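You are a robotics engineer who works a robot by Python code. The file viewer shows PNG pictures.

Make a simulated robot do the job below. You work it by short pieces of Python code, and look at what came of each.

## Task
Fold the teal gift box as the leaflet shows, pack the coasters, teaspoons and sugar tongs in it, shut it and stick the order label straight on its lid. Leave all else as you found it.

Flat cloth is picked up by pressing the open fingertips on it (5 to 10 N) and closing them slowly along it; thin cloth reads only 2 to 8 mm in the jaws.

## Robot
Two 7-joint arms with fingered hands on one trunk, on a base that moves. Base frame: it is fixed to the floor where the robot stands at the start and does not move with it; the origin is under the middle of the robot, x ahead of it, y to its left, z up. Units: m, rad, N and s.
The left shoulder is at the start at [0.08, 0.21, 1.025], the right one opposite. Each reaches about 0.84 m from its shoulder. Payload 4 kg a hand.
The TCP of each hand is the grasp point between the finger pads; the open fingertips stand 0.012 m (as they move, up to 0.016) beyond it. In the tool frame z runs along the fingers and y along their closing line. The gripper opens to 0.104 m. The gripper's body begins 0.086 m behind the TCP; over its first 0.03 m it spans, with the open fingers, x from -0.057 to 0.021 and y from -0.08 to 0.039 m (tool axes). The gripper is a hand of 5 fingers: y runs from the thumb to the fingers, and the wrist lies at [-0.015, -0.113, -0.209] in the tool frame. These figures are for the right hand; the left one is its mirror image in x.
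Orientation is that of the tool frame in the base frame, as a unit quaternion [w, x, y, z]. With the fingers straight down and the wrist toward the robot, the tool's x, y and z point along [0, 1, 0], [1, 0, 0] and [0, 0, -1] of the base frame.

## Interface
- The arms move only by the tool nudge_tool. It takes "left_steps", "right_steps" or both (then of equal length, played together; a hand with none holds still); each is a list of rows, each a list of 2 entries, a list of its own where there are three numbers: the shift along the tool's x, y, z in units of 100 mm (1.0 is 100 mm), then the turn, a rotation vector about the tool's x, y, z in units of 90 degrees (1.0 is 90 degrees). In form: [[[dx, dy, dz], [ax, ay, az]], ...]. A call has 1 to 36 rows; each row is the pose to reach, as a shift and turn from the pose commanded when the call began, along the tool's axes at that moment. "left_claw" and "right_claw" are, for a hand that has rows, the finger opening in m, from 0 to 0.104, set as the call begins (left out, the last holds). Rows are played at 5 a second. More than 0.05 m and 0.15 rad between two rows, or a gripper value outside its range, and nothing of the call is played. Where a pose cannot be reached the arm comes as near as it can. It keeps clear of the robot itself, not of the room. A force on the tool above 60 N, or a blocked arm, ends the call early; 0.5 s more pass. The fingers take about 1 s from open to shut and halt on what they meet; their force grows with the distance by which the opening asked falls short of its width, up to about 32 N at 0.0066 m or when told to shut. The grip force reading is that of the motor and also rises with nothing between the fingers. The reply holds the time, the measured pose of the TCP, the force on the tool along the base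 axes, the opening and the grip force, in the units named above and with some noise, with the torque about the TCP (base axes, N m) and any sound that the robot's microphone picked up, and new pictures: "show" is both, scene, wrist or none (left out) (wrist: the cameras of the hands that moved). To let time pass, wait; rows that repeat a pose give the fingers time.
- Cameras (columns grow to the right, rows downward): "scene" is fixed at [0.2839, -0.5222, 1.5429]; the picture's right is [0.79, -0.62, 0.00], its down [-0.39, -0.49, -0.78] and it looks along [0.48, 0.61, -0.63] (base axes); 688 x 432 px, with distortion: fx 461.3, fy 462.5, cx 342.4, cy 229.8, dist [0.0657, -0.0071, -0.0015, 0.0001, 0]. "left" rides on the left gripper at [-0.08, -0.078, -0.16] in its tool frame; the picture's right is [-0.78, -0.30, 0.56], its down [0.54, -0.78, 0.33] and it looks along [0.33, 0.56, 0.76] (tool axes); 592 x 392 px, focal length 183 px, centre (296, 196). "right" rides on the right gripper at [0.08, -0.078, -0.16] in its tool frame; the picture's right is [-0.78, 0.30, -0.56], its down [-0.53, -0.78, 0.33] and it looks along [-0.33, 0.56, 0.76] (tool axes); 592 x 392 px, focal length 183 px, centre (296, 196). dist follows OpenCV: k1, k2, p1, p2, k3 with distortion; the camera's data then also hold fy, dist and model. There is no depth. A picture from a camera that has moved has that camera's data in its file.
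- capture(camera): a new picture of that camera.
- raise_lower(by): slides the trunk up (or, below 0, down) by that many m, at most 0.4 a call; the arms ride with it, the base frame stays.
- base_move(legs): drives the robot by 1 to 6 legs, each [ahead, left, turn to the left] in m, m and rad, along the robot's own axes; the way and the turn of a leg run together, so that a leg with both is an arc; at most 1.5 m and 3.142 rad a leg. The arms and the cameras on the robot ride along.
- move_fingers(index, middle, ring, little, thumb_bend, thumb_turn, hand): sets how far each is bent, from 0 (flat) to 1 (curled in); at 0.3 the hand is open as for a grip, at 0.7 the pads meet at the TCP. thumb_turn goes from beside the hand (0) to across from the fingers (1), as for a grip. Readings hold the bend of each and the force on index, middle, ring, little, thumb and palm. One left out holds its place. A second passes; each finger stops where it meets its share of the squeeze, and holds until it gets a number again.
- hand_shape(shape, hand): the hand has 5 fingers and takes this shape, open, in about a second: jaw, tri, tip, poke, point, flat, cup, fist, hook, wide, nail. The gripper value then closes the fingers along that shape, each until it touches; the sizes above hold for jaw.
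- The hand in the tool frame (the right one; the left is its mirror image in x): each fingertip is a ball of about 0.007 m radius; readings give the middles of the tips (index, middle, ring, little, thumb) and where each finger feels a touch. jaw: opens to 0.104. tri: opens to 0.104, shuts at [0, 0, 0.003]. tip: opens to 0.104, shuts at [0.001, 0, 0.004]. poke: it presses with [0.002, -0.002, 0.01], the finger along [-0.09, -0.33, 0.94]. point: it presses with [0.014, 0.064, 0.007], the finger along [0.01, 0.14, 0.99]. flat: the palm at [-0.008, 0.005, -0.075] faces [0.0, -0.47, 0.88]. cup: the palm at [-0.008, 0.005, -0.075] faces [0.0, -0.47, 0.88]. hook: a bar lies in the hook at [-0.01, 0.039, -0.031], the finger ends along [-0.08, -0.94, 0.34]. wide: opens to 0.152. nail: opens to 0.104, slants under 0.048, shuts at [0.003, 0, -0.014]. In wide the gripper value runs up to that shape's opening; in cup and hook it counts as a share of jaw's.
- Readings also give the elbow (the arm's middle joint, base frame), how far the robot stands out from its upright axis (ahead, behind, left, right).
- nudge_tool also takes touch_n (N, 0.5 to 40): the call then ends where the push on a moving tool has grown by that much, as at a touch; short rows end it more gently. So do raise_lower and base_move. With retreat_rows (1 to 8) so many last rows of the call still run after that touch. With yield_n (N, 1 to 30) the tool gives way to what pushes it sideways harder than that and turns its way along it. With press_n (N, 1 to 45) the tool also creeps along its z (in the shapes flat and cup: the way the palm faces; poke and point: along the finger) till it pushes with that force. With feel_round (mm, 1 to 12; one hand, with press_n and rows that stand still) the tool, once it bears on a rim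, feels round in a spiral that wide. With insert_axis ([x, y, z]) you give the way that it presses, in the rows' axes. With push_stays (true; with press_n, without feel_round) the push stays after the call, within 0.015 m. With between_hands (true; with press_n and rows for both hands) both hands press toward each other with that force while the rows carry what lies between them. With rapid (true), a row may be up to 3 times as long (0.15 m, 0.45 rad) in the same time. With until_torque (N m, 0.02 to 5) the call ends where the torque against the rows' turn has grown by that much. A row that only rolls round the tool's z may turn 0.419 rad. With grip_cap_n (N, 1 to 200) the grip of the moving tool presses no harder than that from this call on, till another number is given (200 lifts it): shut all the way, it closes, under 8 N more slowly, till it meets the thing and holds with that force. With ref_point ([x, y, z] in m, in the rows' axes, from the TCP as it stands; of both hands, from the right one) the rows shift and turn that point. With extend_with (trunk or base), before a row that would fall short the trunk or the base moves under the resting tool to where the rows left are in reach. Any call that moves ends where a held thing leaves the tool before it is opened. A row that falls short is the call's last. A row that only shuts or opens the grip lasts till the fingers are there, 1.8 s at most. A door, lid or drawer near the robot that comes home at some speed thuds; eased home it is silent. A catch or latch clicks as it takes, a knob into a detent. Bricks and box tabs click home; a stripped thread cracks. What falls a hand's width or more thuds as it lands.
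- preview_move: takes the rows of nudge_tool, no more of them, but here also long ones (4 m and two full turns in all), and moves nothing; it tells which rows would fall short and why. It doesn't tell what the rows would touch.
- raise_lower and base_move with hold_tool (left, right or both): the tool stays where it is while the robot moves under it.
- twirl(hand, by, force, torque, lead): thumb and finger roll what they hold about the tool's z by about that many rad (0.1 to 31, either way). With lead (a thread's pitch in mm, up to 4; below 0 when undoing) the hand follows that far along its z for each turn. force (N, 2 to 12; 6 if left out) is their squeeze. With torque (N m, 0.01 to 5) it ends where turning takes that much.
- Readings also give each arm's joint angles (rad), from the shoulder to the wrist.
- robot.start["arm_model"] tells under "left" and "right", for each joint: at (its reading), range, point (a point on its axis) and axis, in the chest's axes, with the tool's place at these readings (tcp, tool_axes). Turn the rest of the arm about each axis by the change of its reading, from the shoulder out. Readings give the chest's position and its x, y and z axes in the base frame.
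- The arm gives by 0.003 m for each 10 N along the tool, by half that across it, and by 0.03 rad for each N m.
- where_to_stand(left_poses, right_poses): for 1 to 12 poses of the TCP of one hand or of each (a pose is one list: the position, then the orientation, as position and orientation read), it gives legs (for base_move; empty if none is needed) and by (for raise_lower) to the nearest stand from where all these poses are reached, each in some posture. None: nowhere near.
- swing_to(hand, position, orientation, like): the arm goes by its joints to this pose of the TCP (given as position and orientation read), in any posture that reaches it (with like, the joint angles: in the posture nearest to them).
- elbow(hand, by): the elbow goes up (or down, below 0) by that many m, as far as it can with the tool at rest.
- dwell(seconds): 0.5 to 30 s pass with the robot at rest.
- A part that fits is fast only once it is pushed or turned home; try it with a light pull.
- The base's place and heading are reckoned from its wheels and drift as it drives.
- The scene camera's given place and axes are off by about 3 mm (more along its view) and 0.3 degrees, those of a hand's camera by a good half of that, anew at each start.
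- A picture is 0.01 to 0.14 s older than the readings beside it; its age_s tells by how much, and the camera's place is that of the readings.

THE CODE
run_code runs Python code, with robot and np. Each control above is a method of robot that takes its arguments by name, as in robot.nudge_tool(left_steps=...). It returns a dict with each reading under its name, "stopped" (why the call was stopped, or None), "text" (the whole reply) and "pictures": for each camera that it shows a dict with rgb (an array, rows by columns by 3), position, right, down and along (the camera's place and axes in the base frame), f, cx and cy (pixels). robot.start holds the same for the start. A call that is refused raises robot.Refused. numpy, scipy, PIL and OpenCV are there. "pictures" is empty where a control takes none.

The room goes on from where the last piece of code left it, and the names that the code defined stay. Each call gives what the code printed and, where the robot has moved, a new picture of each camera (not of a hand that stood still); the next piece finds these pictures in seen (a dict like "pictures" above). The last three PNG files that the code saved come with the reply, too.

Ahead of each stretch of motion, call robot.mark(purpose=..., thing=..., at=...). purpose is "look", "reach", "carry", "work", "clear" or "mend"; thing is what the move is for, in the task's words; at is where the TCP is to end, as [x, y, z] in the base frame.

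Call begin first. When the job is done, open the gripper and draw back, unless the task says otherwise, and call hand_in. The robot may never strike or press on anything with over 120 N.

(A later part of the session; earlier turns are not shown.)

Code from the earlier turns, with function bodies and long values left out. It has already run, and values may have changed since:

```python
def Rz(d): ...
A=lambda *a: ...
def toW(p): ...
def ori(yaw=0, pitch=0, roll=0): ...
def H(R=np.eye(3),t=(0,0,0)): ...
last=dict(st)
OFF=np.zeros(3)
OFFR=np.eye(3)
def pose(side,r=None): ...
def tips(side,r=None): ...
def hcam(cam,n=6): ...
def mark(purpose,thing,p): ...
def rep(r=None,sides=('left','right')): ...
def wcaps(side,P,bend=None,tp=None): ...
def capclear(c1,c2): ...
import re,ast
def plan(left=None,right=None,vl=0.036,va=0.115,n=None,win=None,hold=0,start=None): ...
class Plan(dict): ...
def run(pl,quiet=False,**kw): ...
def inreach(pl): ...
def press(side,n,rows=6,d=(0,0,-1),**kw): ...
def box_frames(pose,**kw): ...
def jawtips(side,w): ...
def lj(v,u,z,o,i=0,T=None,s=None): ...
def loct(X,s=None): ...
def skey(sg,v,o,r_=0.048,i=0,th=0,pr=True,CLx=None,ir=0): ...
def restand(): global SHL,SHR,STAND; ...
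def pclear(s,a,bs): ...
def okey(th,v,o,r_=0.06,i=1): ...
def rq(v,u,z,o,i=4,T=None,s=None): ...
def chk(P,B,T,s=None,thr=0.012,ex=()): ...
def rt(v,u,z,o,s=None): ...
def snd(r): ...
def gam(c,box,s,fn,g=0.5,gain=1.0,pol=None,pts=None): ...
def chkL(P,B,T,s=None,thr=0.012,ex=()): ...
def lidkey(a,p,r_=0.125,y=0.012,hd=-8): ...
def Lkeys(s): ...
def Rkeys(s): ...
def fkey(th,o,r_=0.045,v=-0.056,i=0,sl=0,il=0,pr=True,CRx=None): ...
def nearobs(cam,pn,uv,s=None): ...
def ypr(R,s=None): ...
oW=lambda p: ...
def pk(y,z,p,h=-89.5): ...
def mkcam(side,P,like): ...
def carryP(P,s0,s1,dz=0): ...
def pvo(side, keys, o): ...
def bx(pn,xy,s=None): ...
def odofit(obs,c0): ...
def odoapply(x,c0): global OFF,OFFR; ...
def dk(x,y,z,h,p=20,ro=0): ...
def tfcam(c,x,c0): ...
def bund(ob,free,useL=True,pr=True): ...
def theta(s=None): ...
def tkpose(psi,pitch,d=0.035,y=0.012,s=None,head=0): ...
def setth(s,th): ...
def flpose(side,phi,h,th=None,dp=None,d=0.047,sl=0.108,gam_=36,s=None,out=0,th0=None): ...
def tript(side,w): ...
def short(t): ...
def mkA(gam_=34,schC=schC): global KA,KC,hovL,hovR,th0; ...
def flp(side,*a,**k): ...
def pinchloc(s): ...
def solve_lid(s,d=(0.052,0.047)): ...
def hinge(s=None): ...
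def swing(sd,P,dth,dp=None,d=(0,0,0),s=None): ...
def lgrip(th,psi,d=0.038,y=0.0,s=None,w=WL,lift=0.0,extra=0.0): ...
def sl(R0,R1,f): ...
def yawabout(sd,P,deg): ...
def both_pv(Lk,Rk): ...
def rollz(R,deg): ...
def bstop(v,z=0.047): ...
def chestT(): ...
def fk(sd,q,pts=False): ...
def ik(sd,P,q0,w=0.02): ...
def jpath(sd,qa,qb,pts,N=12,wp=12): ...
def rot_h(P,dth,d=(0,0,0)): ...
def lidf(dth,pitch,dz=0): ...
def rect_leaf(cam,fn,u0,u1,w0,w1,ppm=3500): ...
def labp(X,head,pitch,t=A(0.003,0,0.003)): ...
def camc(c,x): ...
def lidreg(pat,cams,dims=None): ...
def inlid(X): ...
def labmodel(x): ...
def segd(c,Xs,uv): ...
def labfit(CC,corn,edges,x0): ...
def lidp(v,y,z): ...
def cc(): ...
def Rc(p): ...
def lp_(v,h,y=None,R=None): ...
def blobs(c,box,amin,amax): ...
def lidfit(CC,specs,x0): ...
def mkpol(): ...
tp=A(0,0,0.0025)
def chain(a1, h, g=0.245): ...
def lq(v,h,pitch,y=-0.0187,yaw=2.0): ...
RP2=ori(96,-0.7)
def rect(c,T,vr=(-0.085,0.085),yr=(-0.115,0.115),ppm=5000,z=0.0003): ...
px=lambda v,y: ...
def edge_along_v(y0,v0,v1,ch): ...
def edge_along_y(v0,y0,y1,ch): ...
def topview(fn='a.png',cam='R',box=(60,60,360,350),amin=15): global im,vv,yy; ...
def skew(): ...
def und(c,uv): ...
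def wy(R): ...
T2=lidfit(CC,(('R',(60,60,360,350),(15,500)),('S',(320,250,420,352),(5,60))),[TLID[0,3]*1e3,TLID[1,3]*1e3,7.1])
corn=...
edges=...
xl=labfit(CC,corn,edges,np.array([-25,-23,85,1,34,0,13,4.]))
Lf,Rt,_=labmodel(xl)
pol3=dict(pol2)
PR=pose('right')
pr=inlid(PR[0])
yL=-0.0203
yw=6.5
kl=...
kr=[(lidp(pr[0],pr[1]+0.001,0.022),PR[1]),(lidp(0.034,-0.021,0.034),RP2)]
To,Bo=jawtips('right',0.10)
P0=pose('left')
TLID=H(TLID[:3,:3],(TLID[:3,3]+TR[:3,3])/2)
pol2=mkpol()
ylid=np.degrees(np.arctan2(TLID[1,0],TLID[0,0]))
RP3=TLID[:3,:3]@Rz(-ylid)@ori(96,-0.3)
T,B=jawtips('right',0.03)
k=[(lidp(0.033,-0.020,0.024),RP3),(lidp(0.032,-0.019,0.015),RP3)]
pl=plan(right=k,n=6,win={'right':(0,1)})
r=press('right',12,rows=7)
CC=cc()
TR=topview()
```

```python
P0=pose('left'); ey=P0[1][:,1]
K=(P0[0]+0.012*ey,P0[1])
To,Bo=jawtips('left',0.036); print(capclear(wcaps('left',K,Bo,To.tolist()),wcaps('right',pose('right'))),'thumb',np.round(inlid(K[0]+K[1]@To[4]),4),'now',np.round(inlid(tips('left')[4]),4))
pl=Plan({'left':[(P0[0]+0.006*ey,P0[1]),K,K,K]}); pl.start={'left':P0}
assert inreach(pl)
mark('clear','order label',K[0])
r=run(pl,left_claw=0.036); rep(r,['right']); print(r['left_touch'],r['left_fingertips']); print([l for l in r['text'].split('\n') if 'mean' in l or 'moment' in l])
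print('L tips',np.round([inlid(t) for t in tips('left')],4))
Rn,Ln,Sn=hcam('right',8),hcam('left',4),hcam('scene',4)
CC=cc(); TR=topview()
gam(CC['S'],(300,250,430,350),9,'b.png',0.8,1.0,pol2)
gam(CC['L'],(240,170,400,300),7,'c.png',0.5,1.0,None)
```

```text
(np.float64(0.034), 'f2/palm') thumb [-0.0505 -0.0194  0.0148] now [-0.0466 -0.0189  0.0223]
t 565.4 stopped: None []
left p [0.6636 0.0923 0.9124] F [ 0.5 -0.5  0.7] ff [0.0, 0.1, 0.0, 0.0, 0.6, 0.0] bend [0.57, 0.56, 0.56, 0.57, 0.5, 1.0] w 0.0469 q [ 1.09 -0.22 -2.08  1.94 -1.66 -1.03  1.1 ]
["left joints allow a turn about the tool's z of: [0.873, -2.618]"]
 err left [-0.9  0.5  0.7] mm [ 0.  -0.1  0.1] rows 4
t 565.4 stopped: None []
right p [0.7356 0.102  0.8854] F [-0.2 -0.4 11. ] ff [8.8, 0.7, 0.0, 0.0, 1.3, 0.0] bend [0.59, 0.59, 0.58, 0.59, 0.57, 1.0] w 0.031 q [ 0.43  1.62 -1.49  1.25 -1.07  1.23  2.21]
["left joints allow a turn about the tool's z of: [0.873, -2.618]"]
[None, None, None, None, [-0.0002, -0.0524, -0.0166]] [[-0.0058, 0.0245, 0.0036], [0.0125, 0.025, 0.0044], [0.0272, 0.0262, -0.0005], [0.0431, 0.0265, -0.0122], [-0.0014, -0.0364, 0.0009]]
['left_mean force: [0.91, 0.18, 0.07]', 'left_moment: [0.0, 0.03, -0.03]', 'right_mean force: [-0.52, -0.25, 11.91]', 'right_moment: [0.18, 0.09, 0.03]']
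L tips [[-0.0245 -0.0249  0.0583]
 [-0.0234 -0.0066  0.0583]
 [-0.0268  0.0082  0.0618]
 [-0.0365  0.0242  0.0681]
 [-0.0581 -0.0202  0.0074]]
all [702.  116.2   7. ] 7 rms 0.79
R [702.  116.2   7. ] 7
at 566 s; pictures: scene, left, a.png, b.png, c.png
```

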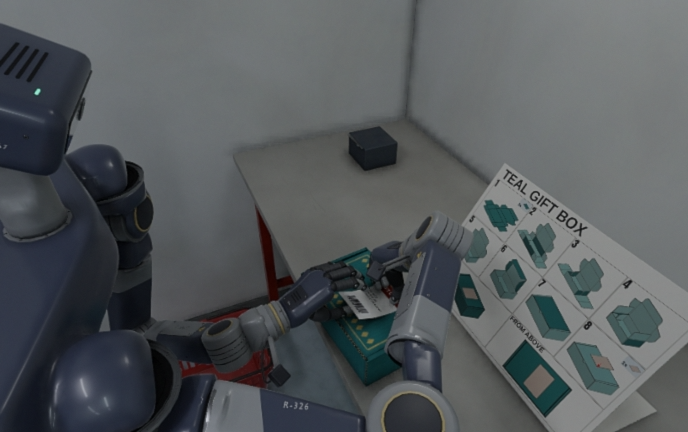

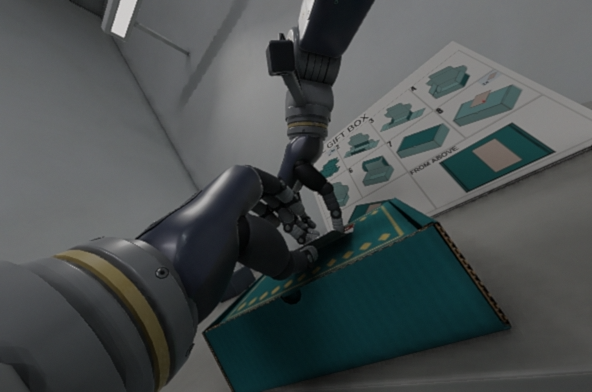

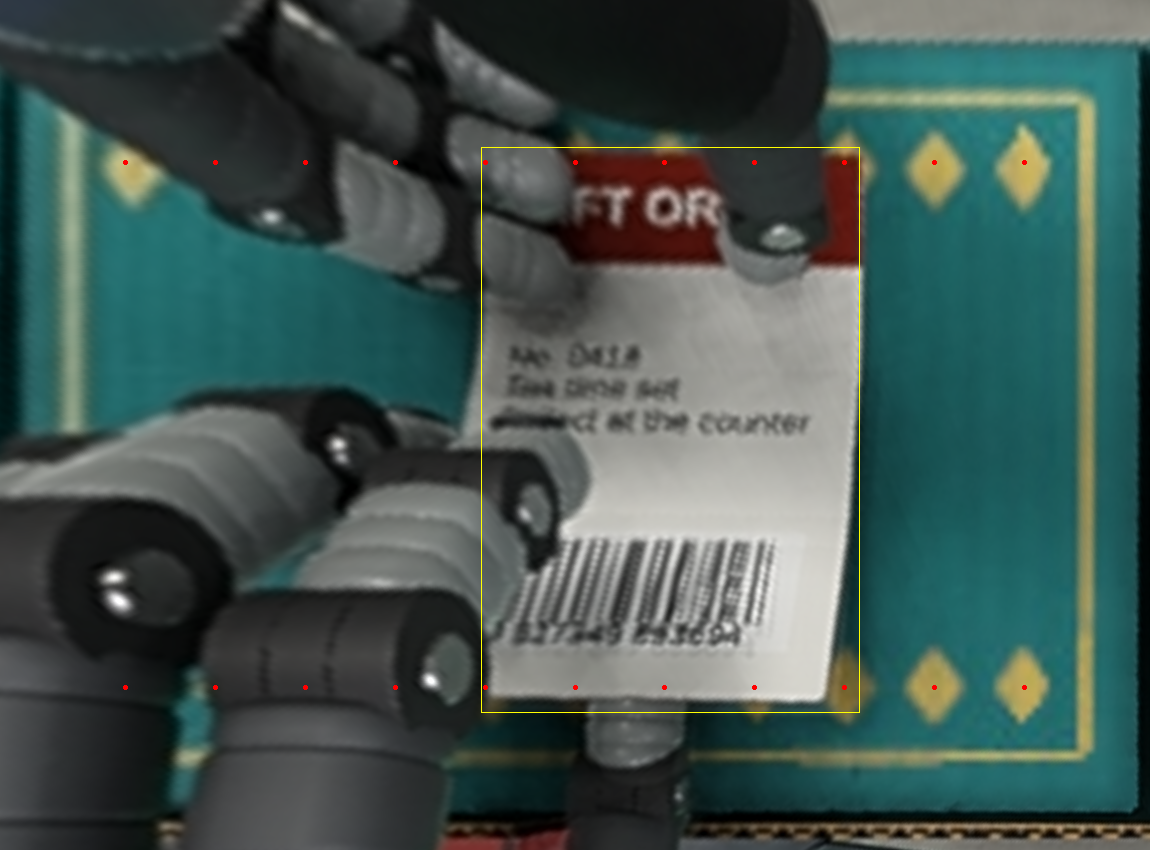

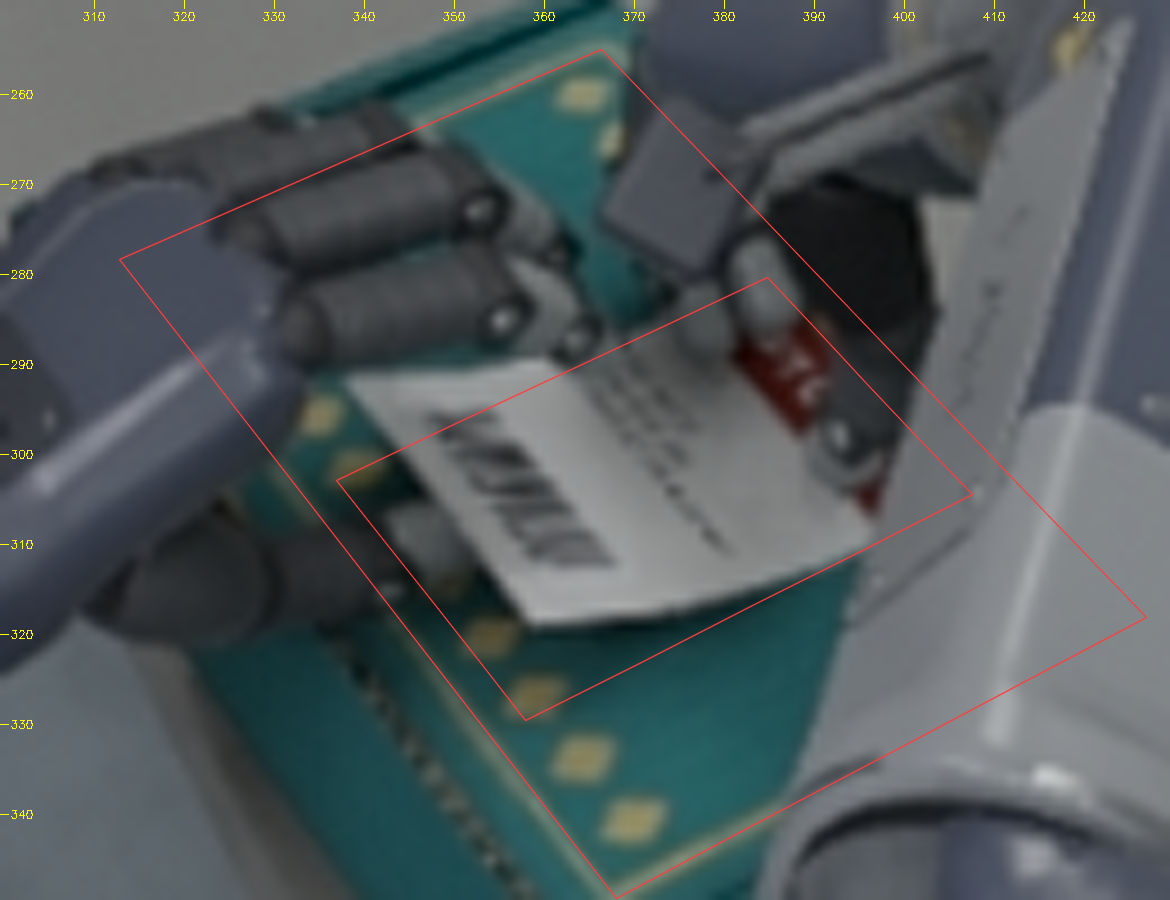

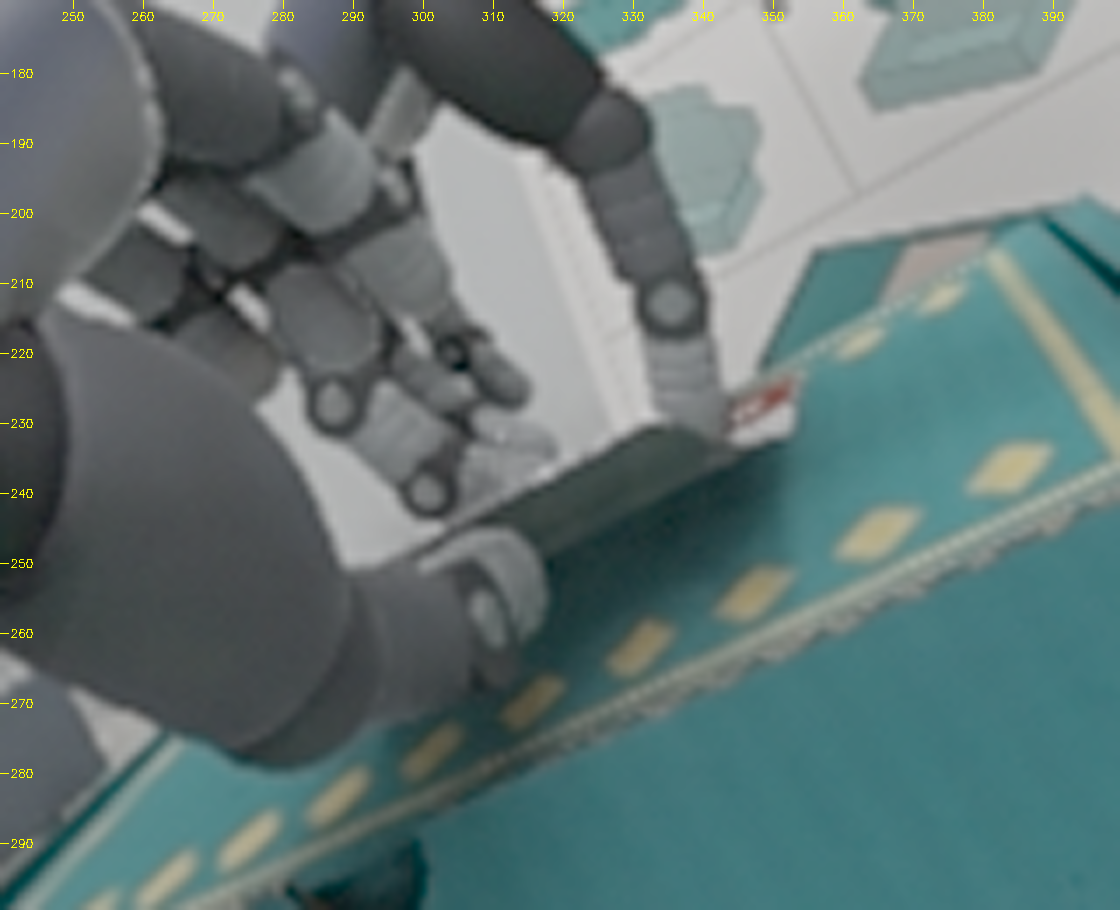

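```python
P0=pose('left'); d=TLID[:3,:3]
k=[(P0[0]+d@A(-0.002,0,0.0035),P0[1]),(P0[0]+d@A(-0.012,0,0.010),P0[1]),(P0[0]+d@A(-0.026,0.003,0.020),P0[1])]
pl=plan(left=k,n=7); assert inreach(pl)
mark('clear','order label',k[-1][0])
r=run(pl,touch_n=4); rep(r,['right']); print(r['left_touch'])
print('L tips',np.round([inlid(t) for t in tips('left')],4))
Rn,Ln,Sn=hcam('right',8),hcam('left',4),hcam('scene',4)
CC=cc(); TR=topview()
gam(CC['S'],(300,250,430,350),9,'b.png',0.8,1.0,pol2)
gam(CC['L'],(260,190,420,320),7,'c.png',0.5,1.0,None)
```

```text
t 568.0 stopped: None []
left p [0.6367 0.0911 0.9321] F [ 0.8 -0.4 -0.1] ff [0.0, 0.1, 0.0, 0.0, 0.0, 0.0] bend [0.57, 0.56, 0.56, 0.56, 0.56, 1.0] w 0.0366 q [ 1.   -0.24 -2.1   2.01 -1.68 -1.11  1.03]
["left joints allow a turn about the tool's z of: [2.269, -2.618]"]
 err left [-0.2 -0.8  0.4] mm [-0.  0. -0.] rows 7
t 568.0 stopped: None []
right p [0.7355 0.1017 0.8854] F [-1.6 -1.3 10.9] ff [4.9, 0.6, 0.1, 0.1, 5.2, 0.0] bend [0.59, 0.59, 0.58, 0.59, 0.58, 1.0] w 0.031 q [ 0.43  1.62 -1.49  1.26 -1.07  1.23  2.21]
["left joints allow a turn about the tool's z of: [2.269, -2.618]"]
Traceback (most recent call last):
  File "code299", line 5, in <module>
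    r=run(pl,touch_n=4); rep(r,['right']); print(r['left_touch'])
                                                 ~^^^^^^^^^^^^^^
KeyError: 'left_touch'
at 568 s; pictures: scene, right, left
```

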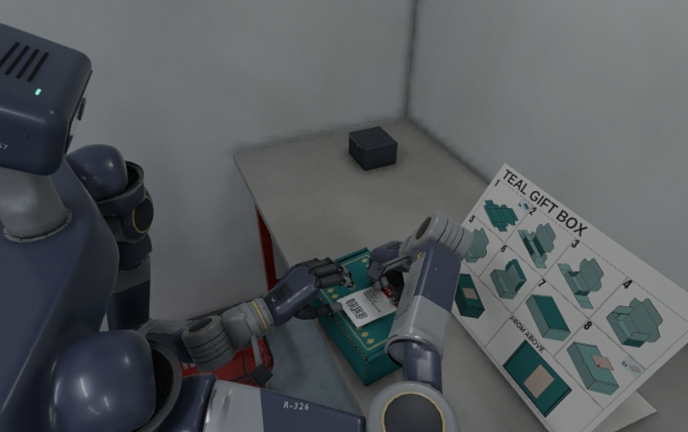

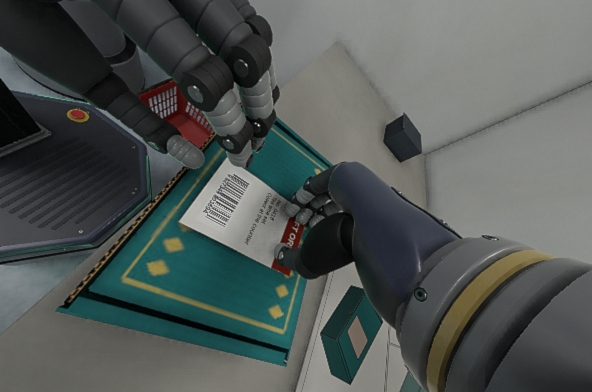

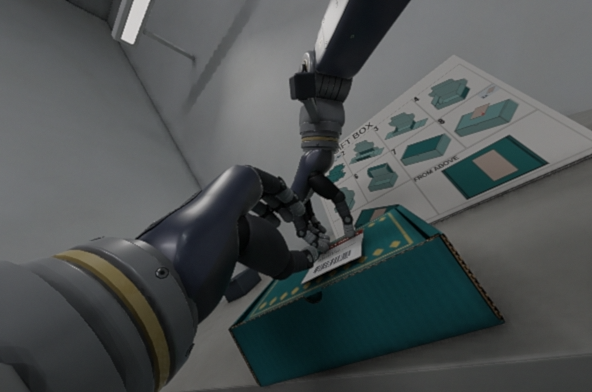

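```python
Rn,Ln,Sn=hcam('right',8),hcam('left',6),hcam('scene',4)
CC=cc(); TR=topview()
gam(CC['S'],(300,250,430,350),9,'b.png',0.8,1.0,pol2)
gam(CC['L'],(270,200,410,310),8,'c.png',0.5,1.0,pol2)
```

```text
all [701.7 115.8   7.1] 7 rms 1.3
R [701.7 115.8   7.1] 7
at 568 s; pictures: a.png, b.png, c.png
```

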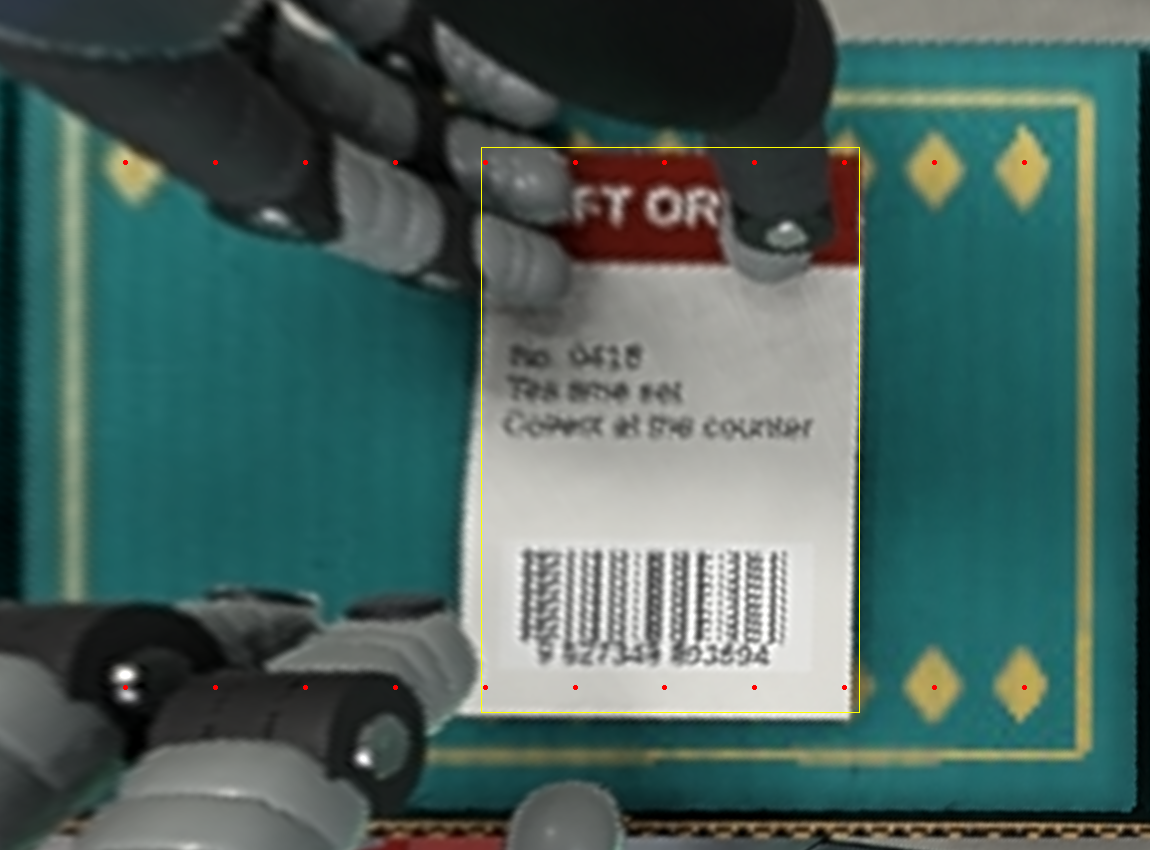

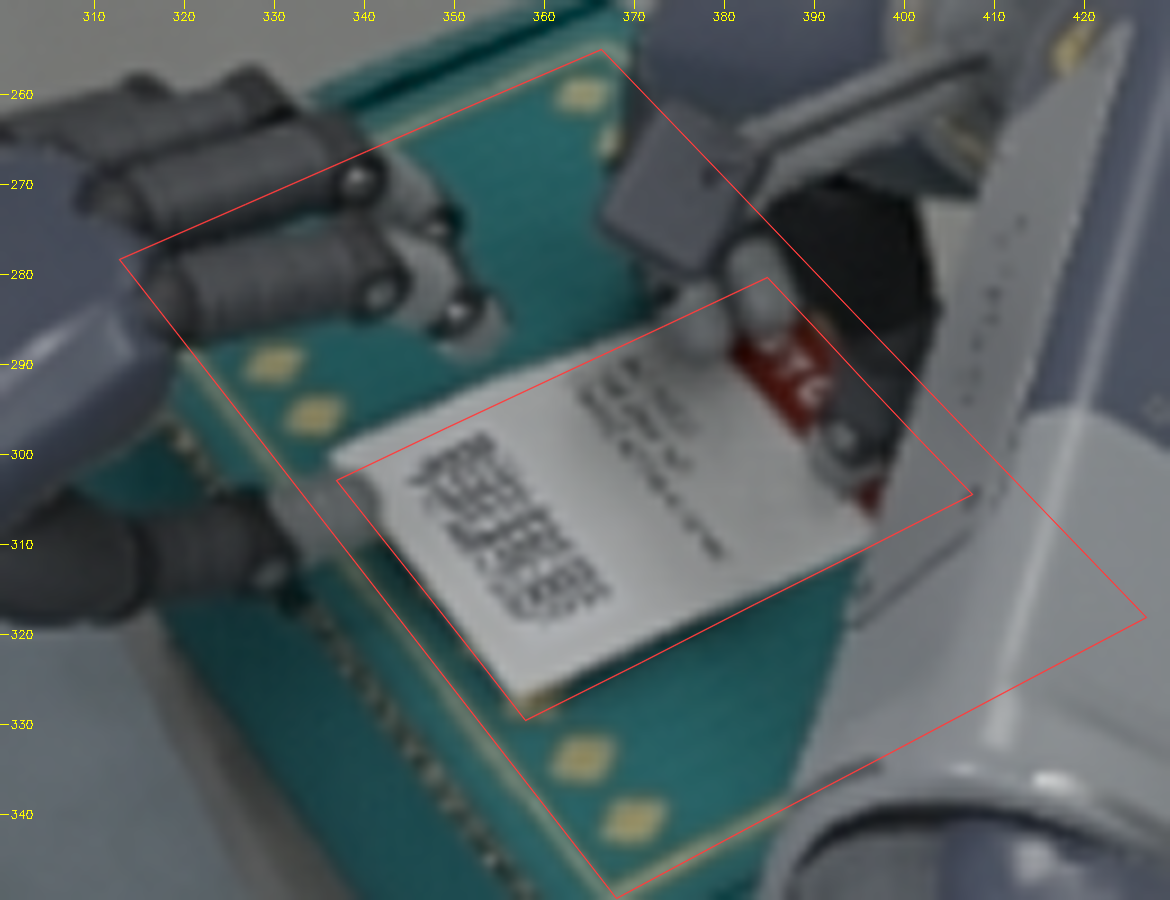

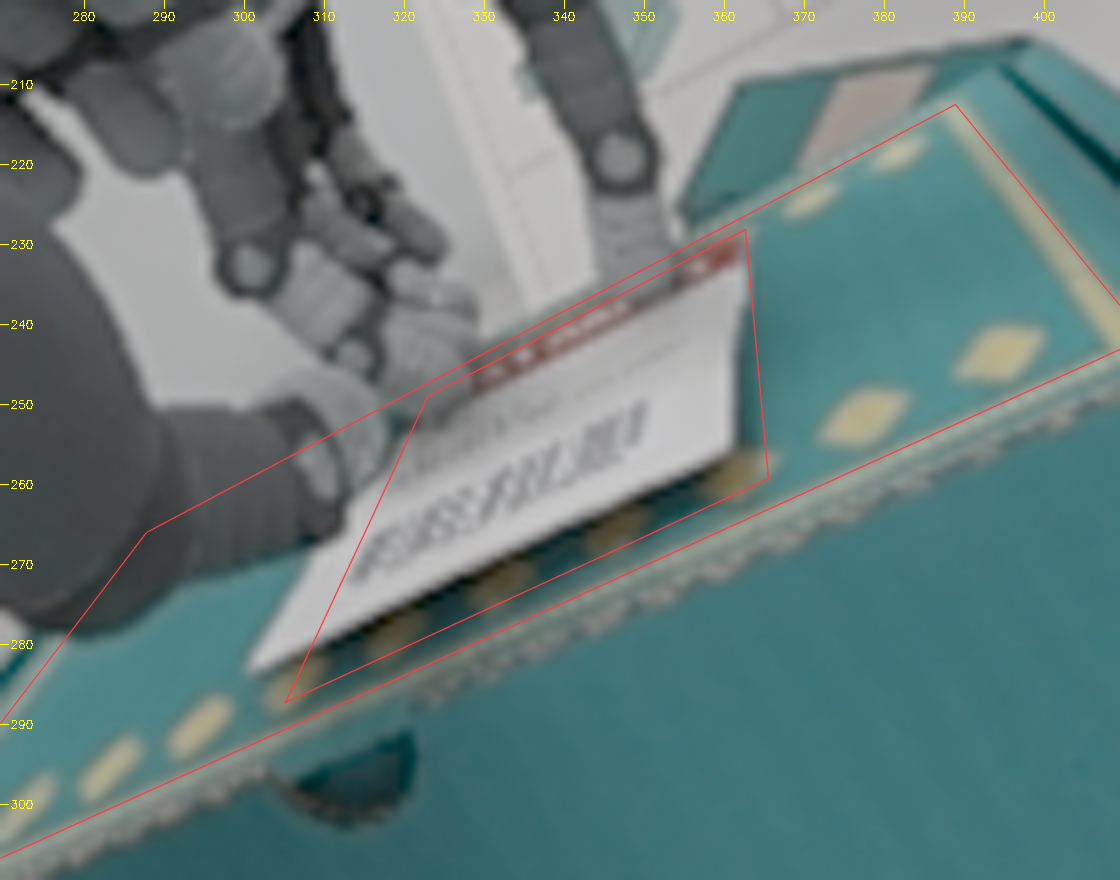

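```python
P0=pose('left'); print(np.round(inlid(P0[0]),4),P0[0])
for nm,K in (('a',(A(0.57,0.20,0.98),ori(0,60))),('b',(A(0.58,0.24,1.0),ori(-8,55))),('c',(A(0.56,0.16,0.97),ori(6,60))),('d',(A(0.56,0.24,0.98),ori(-15,60))),('e',(A(0.54,0.20,0.98),ori(-10,55)))):
    pl=plan(left=[K]); print(nm,inreach(pl),len(pl['left']))
T,B=jawtips('right',0.03)
for v in(-0.002,-0.043):
    pl=plan(right=[(lidp(0.03,-0.019,0.03),RP3),(lidp(v,-0.019,0.03),RP3),(lidp(v,-0.019,0.016),RP3)]); print(v,inreach(pl))
```

```text
[-0.0664 -0.0167  0.0595] [0.6367 0.0911 0.9321]
["left hand would fall short: row 5 (row 5: the arm would meet the robot's body; short by 0.011 m and 0.017 rad; the last pose is in reach with the trunk moved by 0.05 m; with extend_with the robot looks for a place from which the rows are in reach)"]
a False 5
["left hand would fall short: row 5, 6, 7 (row 5: the arm would meet the robot's body; short by 0.026 m and 0.035 rad; the last pose is in reach with the trunk moved by 0.15 m; with extend_with the robot looks for a place from which the rows are in reach)"]
b False 7
c True 4
["left hand would fall short: row 5, 6, 7 (row 5: the arm would meet the robot's body; short by 0.029 m and 0.07 rad; the last pose is in reach with the trunk moved by 0.1 m; with extend_with the robot looks for a place from which the rows are in reach)"]
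d False 7
["left hand would fall short: row 4, 5, 6 (row 4: the arm would meet the robot's body; short by 0.004 m and 0.0 rad; the last pose is in reach with the trunk moved by 0.1 m; with extend_with the robot looks for a place from which the rows are in reach)"]
e False 6
-0.002 True
-0.043 True
at 568 s; pictures: scene
```

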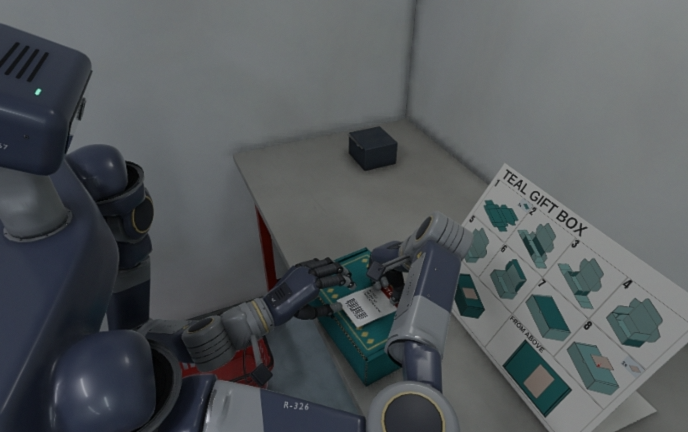

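```python
import io,contextlib
def ok_(pl):
    with contextlib.redirect_stdout(io.StringIO()): return inreach(pl)
for p in ((0.56,0.16,0.97),(0.55,0.16,0.98),(0.56,0.20,0.98),(0.57,0.24,0.98),(0.54,0.12,0.98),(0.55,0.20,0.95)):
    print(p,[(y,pt,ok_(plan(left=[(A(*p),ori(y,pt))]))) for y,pt in((6,60),(15,60),(25,60),(15,45),(15,72))])
KL=(A(0.56,0.18,0.975),ori(12,60))
To,Bo=jawtips('left',0.09); cl=wcaps('left',KL,Bo,To.tolist())
print(capclear(cl,wcaps('right',(lidp(-0.043,-0.019,0.011),RP3))))
print(np.round([inlid(KL[0]+KL[1]@t) for t in To],3), 'cam',np.round(inlid(KL[0]+KL[1]@A(-0.08,-0.078,-0.16)),3))
print('right cam at near dab',np.round(inlid(lidp(-0.043,-0.019,0.011)+RP3@A(0.08,-0.078,-0.16)),3), last['right_elbow'], last['left_elbow'])
```

```text
(0.56, 0.16, 0.97) [(6, 60, True), (15, 60, True), (25, 60, True), (15, 45, True), (15, 72, True)]
(0.55, 0.16, 0.98) [(6, 60, True), (15, 60, True), (25, 60, True), (15, 45, True), (15, 72, True)]
(0.56, 0.2, 0.98) [(6, 60, True), (15, 60, True), (25, 60, True), (15, 45, True), (15, 72, True)]
(0.57, 0.24, 0.98) [(6, 60, False), (15, 60, True), (25, 60, True), (15, 45, False), (15, 72, True)]
(0.54, 0.12, 0.98) [(6, 60, True), (15, 60, True), (25, 60, True), (15, 45, True), (15, 72, True)]
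(0.55, 0.2, 0.95) [(6, 60, True), (15, 60, True), (25, 60, True), (15, 45, True), (15, 72, True)]
(np.float64(0.084), 'f0/palm')
[[-0.1    0.077  0.147]
 [-0.101  0.094  0.146]
 [-0.105  0.111  0.149]
 [-0.123  0.125  0.157]
 [-0.156  0.079  0.058]] cam [-0.3   -0.014  0.121]
right cam at near dab [-0.125 -0.094  0.171] [0.4992, -0.3741, 1.0719] [0.3214, 0.2078, 0.7646]
at 568 s; pictures: scene
```

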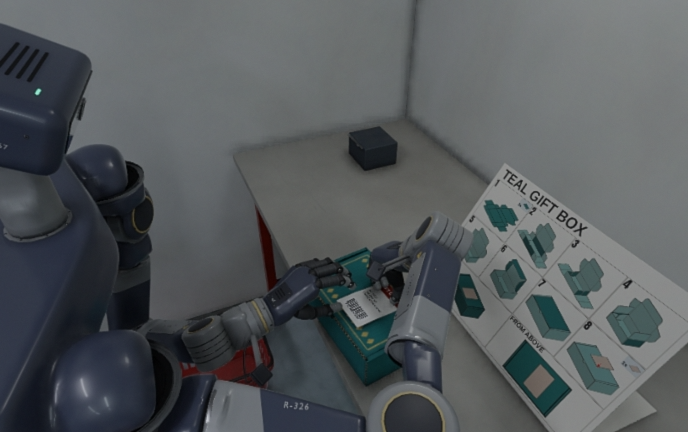

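```python
def cmdoff(side):
    r=robot.preview_move(**{side+'_steps':[[[0,0,0],[0,0,0]]]})
    m=re.search(r'base frame\): (\[\[.*\]\])',r['text']); T=toW(np.array(ast.literal_eval(m.group(1))))@OFFR.T+OFF
    return T.mean(0)-tips(side).mean(0)
off=cmdoff('right'); print('commanded - measured',np.round(off*1e3,1))
dz=float(np.clip(-off[2],0.004,0.010))
KL=(A(0.55,0.18,0.975),ori(15,60))
up=lambda v,h,dz=0:(lidp(v,-0.019,h+dz),RP3)
kr=[up(0.032,0.020,dz),up(0.016,0.027,dz),up(-0.001,0.023,dz),up(-0.002,0.016,dz)]
pl=plan(left=[KL],right=kr,n=9); assert inreach(pl)
mark('work','order label',lidp(-0.002,-0.019,0.011))
r=run(pl,left_claw=0.09)
print('R tips',np.round([inlid(t) for t in tips('right')],4))
r=press('right',10,rows=7)
print('R tips',np.round([inlid(t) for t in tips('right')],4))
Rn,Ln,Sn=hcam('right',8),hcam('left',6),hcam('scene',4)
CC=cc(); TR=topview()
gam(CC['S'],(290,230,450,360),7,'b.png',0.8,1.0,pol2)
gam(CC['L'],(280,190,460,340),6,'c.png',0.5,1.0,pol2)
```

```text
commanded - measured [ 0.2 -0.5 -4.3]
t 570.9 stopped: None []
left p [0.5521 0.181  0.9741] F [-0.2  0.7  0.1] ff [0.0, 0.0, 0.1, 0.0, 0.0, 0.1] bend [0.36, 0.35, 0.36, 0.36, 0.35, 0.98] w 0.0902 q [ 0.67 -0.05 -2.17  2.32 -1.82 -1.59  0.79]
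right p [0.7016 0.0946 0.889 ] F [-0.8  0.1  0. ] ff [0.0, 0.0, 0.0, 0.0, 0.1, 0.0] bend [0.59, 0.59, 0.58, 0.59, 0.58, 1.0] w 0.03 q [ 0.51  1.64 -1.49  1.42 -1.07  1.19  2.29]
["left joints allow a turn about the tool's z of: [0.524, -0.698]", "right joints allow a turn about the tool's z of: [0.524, -2.269]"]
 err left [ 2.1  1.  -0.9] mm [-0.   0.3 -0.2] rows 9
 err right [-0.3 -2.5 -5.6] mm [-0.3 -0.2  0.4] rows 9
R tips [[-0.0081  0.0005  0.0109]
 [ 0.0092  0.0006  0.0101]
 [ 0.025   0.0012  0.0142]
 [ 0.0395  0.0032  0.0259]
 [-0.0027 -0.0451  0.0124]]
t 572.8 stopped: None []
right p [0.7016 0.0965 0.8861] F [-0.1 -1.6 12.1] ff [4.9, 0.1, 0.1, 0.1, 7.0, 0.0] bend [0.59, 0.59, 0.58, 0.59, 0.6, 1.0] w 0.0279 q [ 0.5   1.63 -1.5   1.42 -1.07  1.19  2.28]
["right joints allow a turn about the tool's z of: [0.524, -2.443]"]
 err right [-0.   1.8 -2.9] mm [ 0.3  0.1 -0.1] rows 7
R tips [[-0.0086  0.0016  0.0072]
 [ 0.0094  0.0024  0.0073]
 [ 0.0252  0.003   0.0114]
 [ 0.0397  0.0049  0.0232]
 [-0.0024 -0.0417  0.0095]]
all [701.6 116.    6.9] 9 rms 0.58
R [701.6 116.    6.9] 9
at 573 s; pictures: scene, right, left, a.png, b.png, c.png
```

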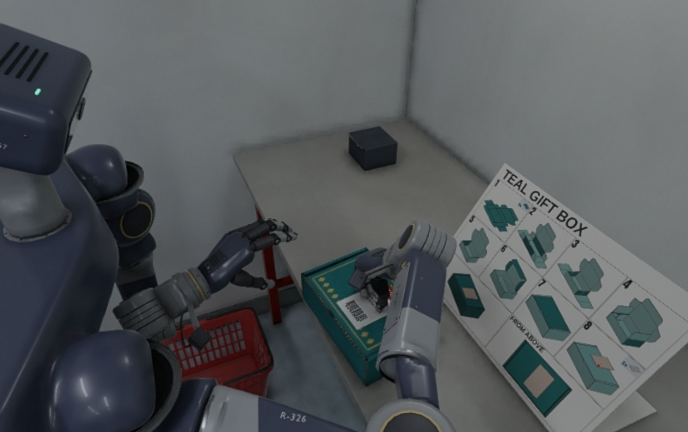

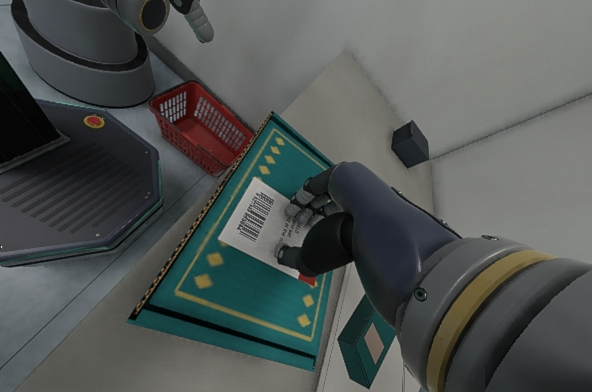

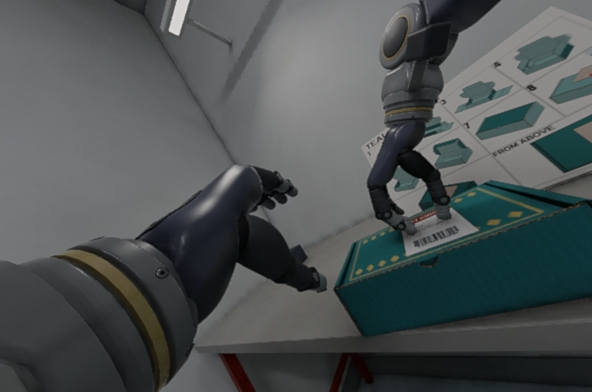

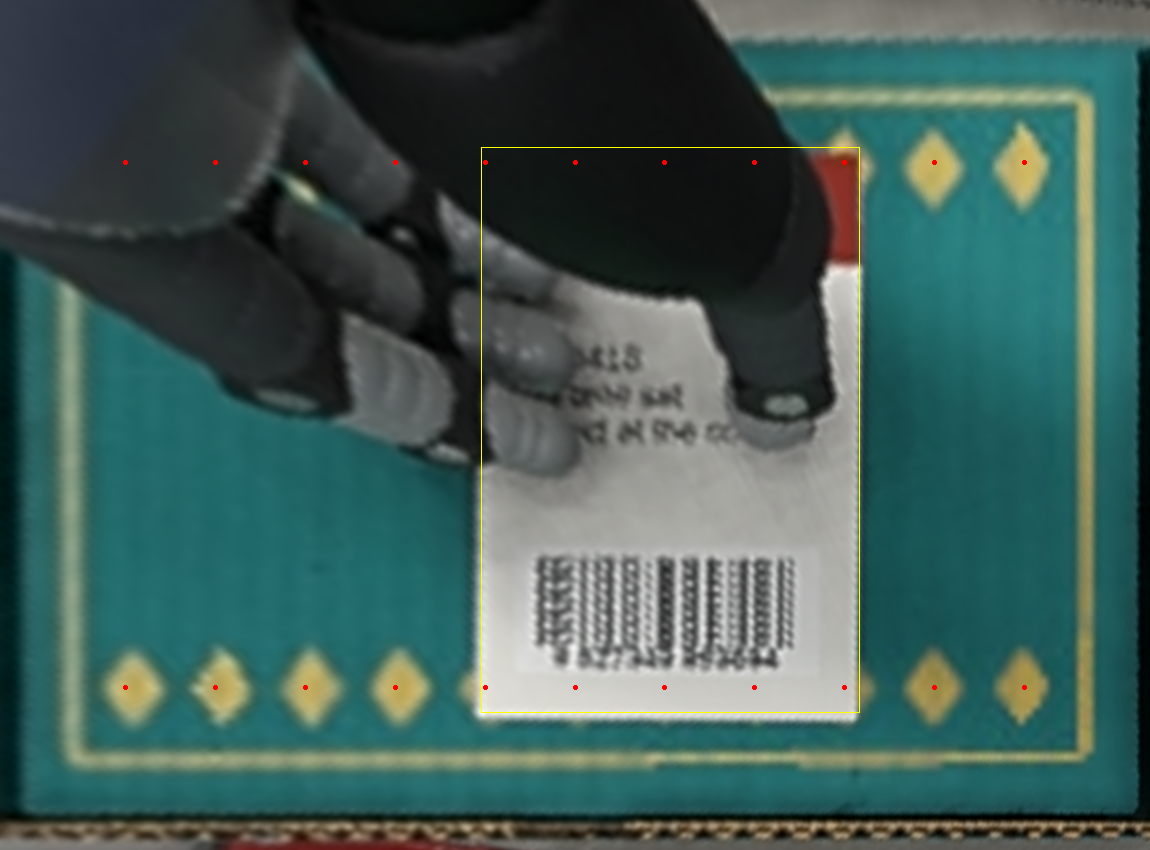

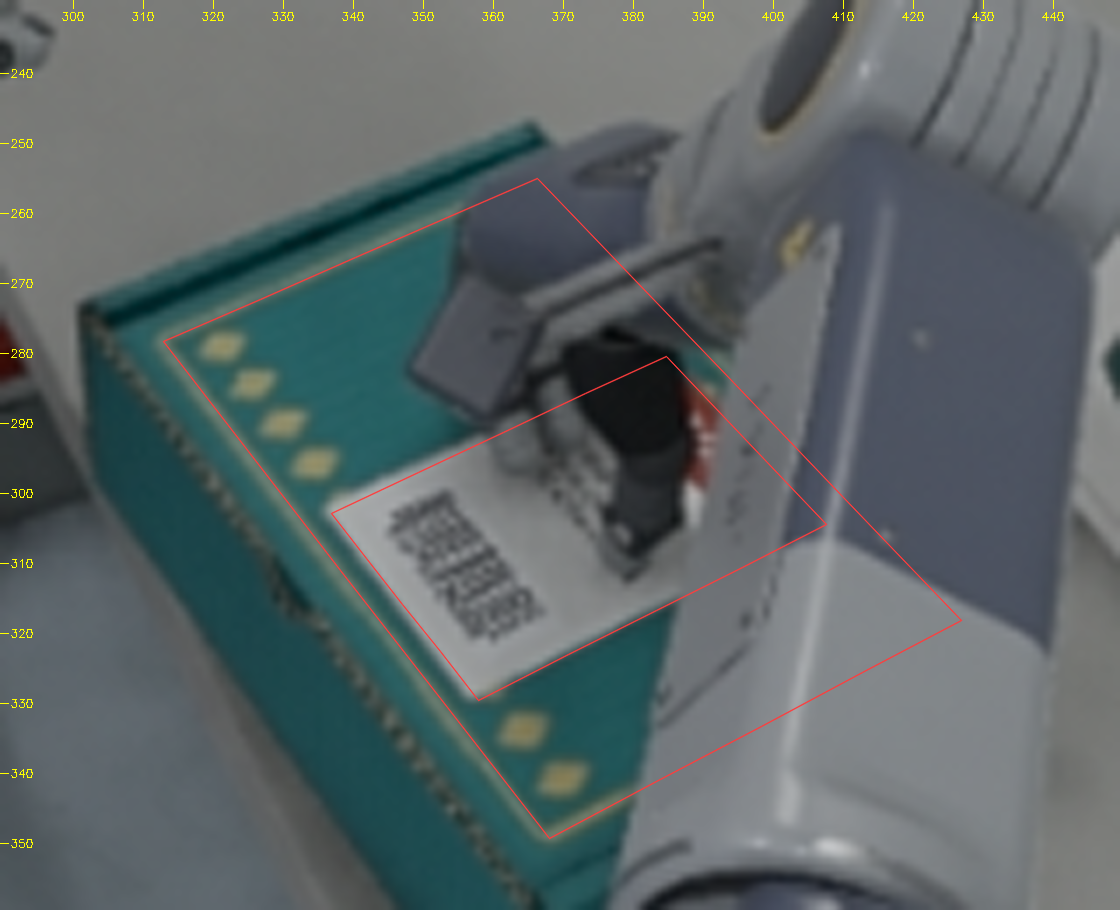

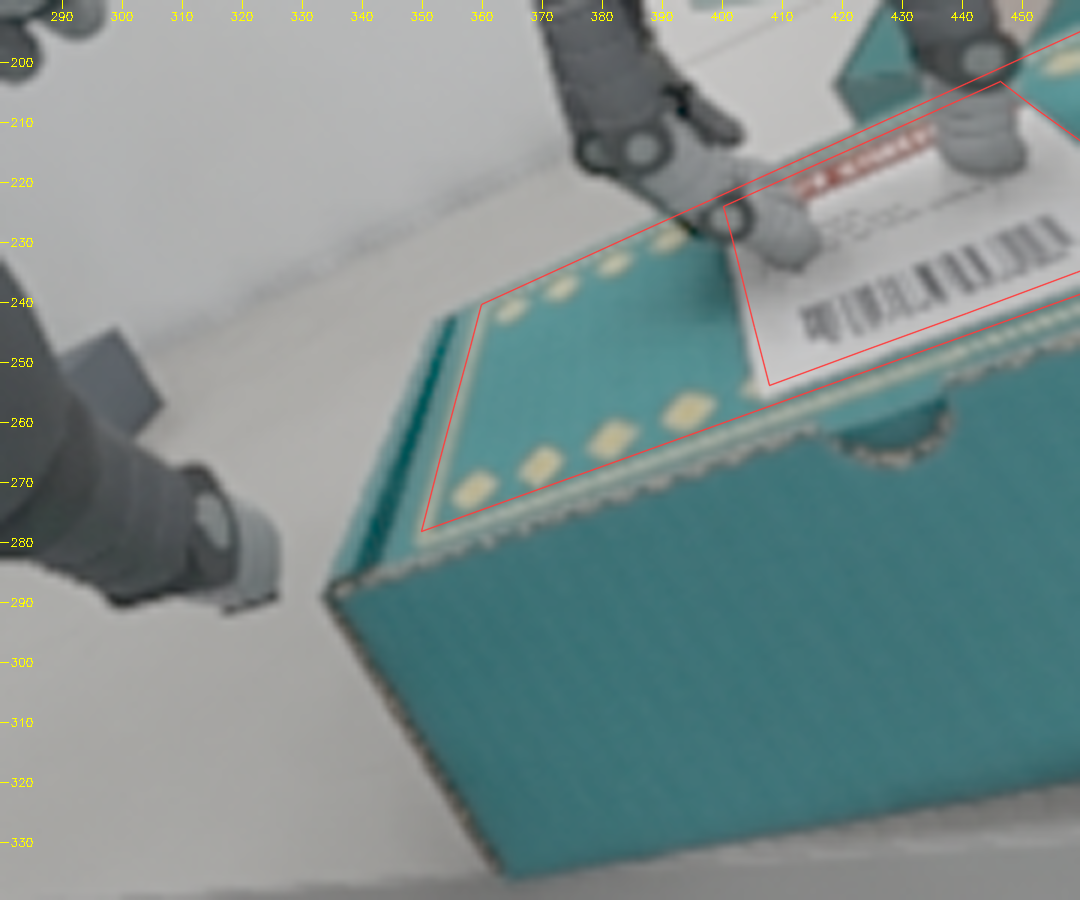

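```python
off=cmdoff('right'); print('commanded - measured',np.round(off*1e3,1))
dz=float(np.clip(-off[2]+0.001,0.003,0.010))
kr=[up(-0.002,0.019,dz),up(-0.022,0.026,dz),up(-0.041,0.021,dz),up(-0.042,0.015,dz)]
pl=plan(right=kr,n=7); assert inreach(pl)
print(capclear(wcaps('left',pose('left')),wcaps('right',kr[-1])))
mark('work','order label',lidp(-0.042,-0.019,0.011))
r=run(pl)
print('R tips',np.round([inlid(t) for t in tips('right')],4))
r=press('right',10,rows=7)
print('R tips',np.round([inlid(t) for t in tips('right')],4))
Rn,Ln,Sn=hcam('right',8),hcam('left',6),hcam('scene',6)
CC=cc()
gam(CC['S'],(270,230,430,400),6.5,'b.png',0.7,1.0,None)
gam(CC['L'],(300,170,592,392),4,'c.png',0.5,1.0,None)
gam(CC['R'],(120,100,400,392),4,'a.png',0.7,1.0,None)
```

```text
commanded - measured [ 0.5 -0.2 -4.6]
(np.float64(0.083), 'f0/palm')
t 574.5 stopped: None []
right p [0.6632 0.0921 0.8895] F [ 0.9  0.2 -0.3] ff [0.0, 0.1, 0.0, 0.1, 0.0, 0.1] bend [0.58, 0.59, 0.58, 0.59, 0.59, 1.0] w 0.0287 q [ 0.59  1.66 -1.5   1.6  -1.08  1.13  2.39]
["right joints allow a turn about the tool's z of: [0.349, -2.793]"]
 err right [ 1.   0.1 -4.4] mm [-0.2  0.2 -0.2] rows 7
R tips [[-0.0461  0.0031  0.012 ]
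 [-0.0291  0.0028  0.0116]
 [-0.0132  0.0033  0.0156]
 [ 0.0014  0.0051  0.0272]
 [-0.0416 -0.042   0.0132]]
t 576.4 stopped: None []
right p [0.6626 0.0929 0.884 ] F [-1.2 -0.7  9.9] ff [7.7, 0.0, 0.0, 0.0, 2.7, 0.1] bend [0.59, 0.59, 0.58, 0.59, 0.59, 1.0] w 0.0293 q [ 0.59  1.65 -1.51  1.6  -1.09  1.12  2.38]
["right joints allow a turn about the tool's z of: [0.349, -3.142]"]
 err right [-0.6  0.8 -5.5] mm [ 0.1 -0.1  0.1] rows 7
R tips [[-0.0472  0.0031  0.0065]
 [-0.0297  0.0037  0.0062]
 [-0.0139  0.0042  0.0102]
 [ 0.0007  0.006   0.0219]
 [-0.0422 -0.0403  0.0085]]
at 576 s; pictures: scene, right, b.png, c.png, a.png
```

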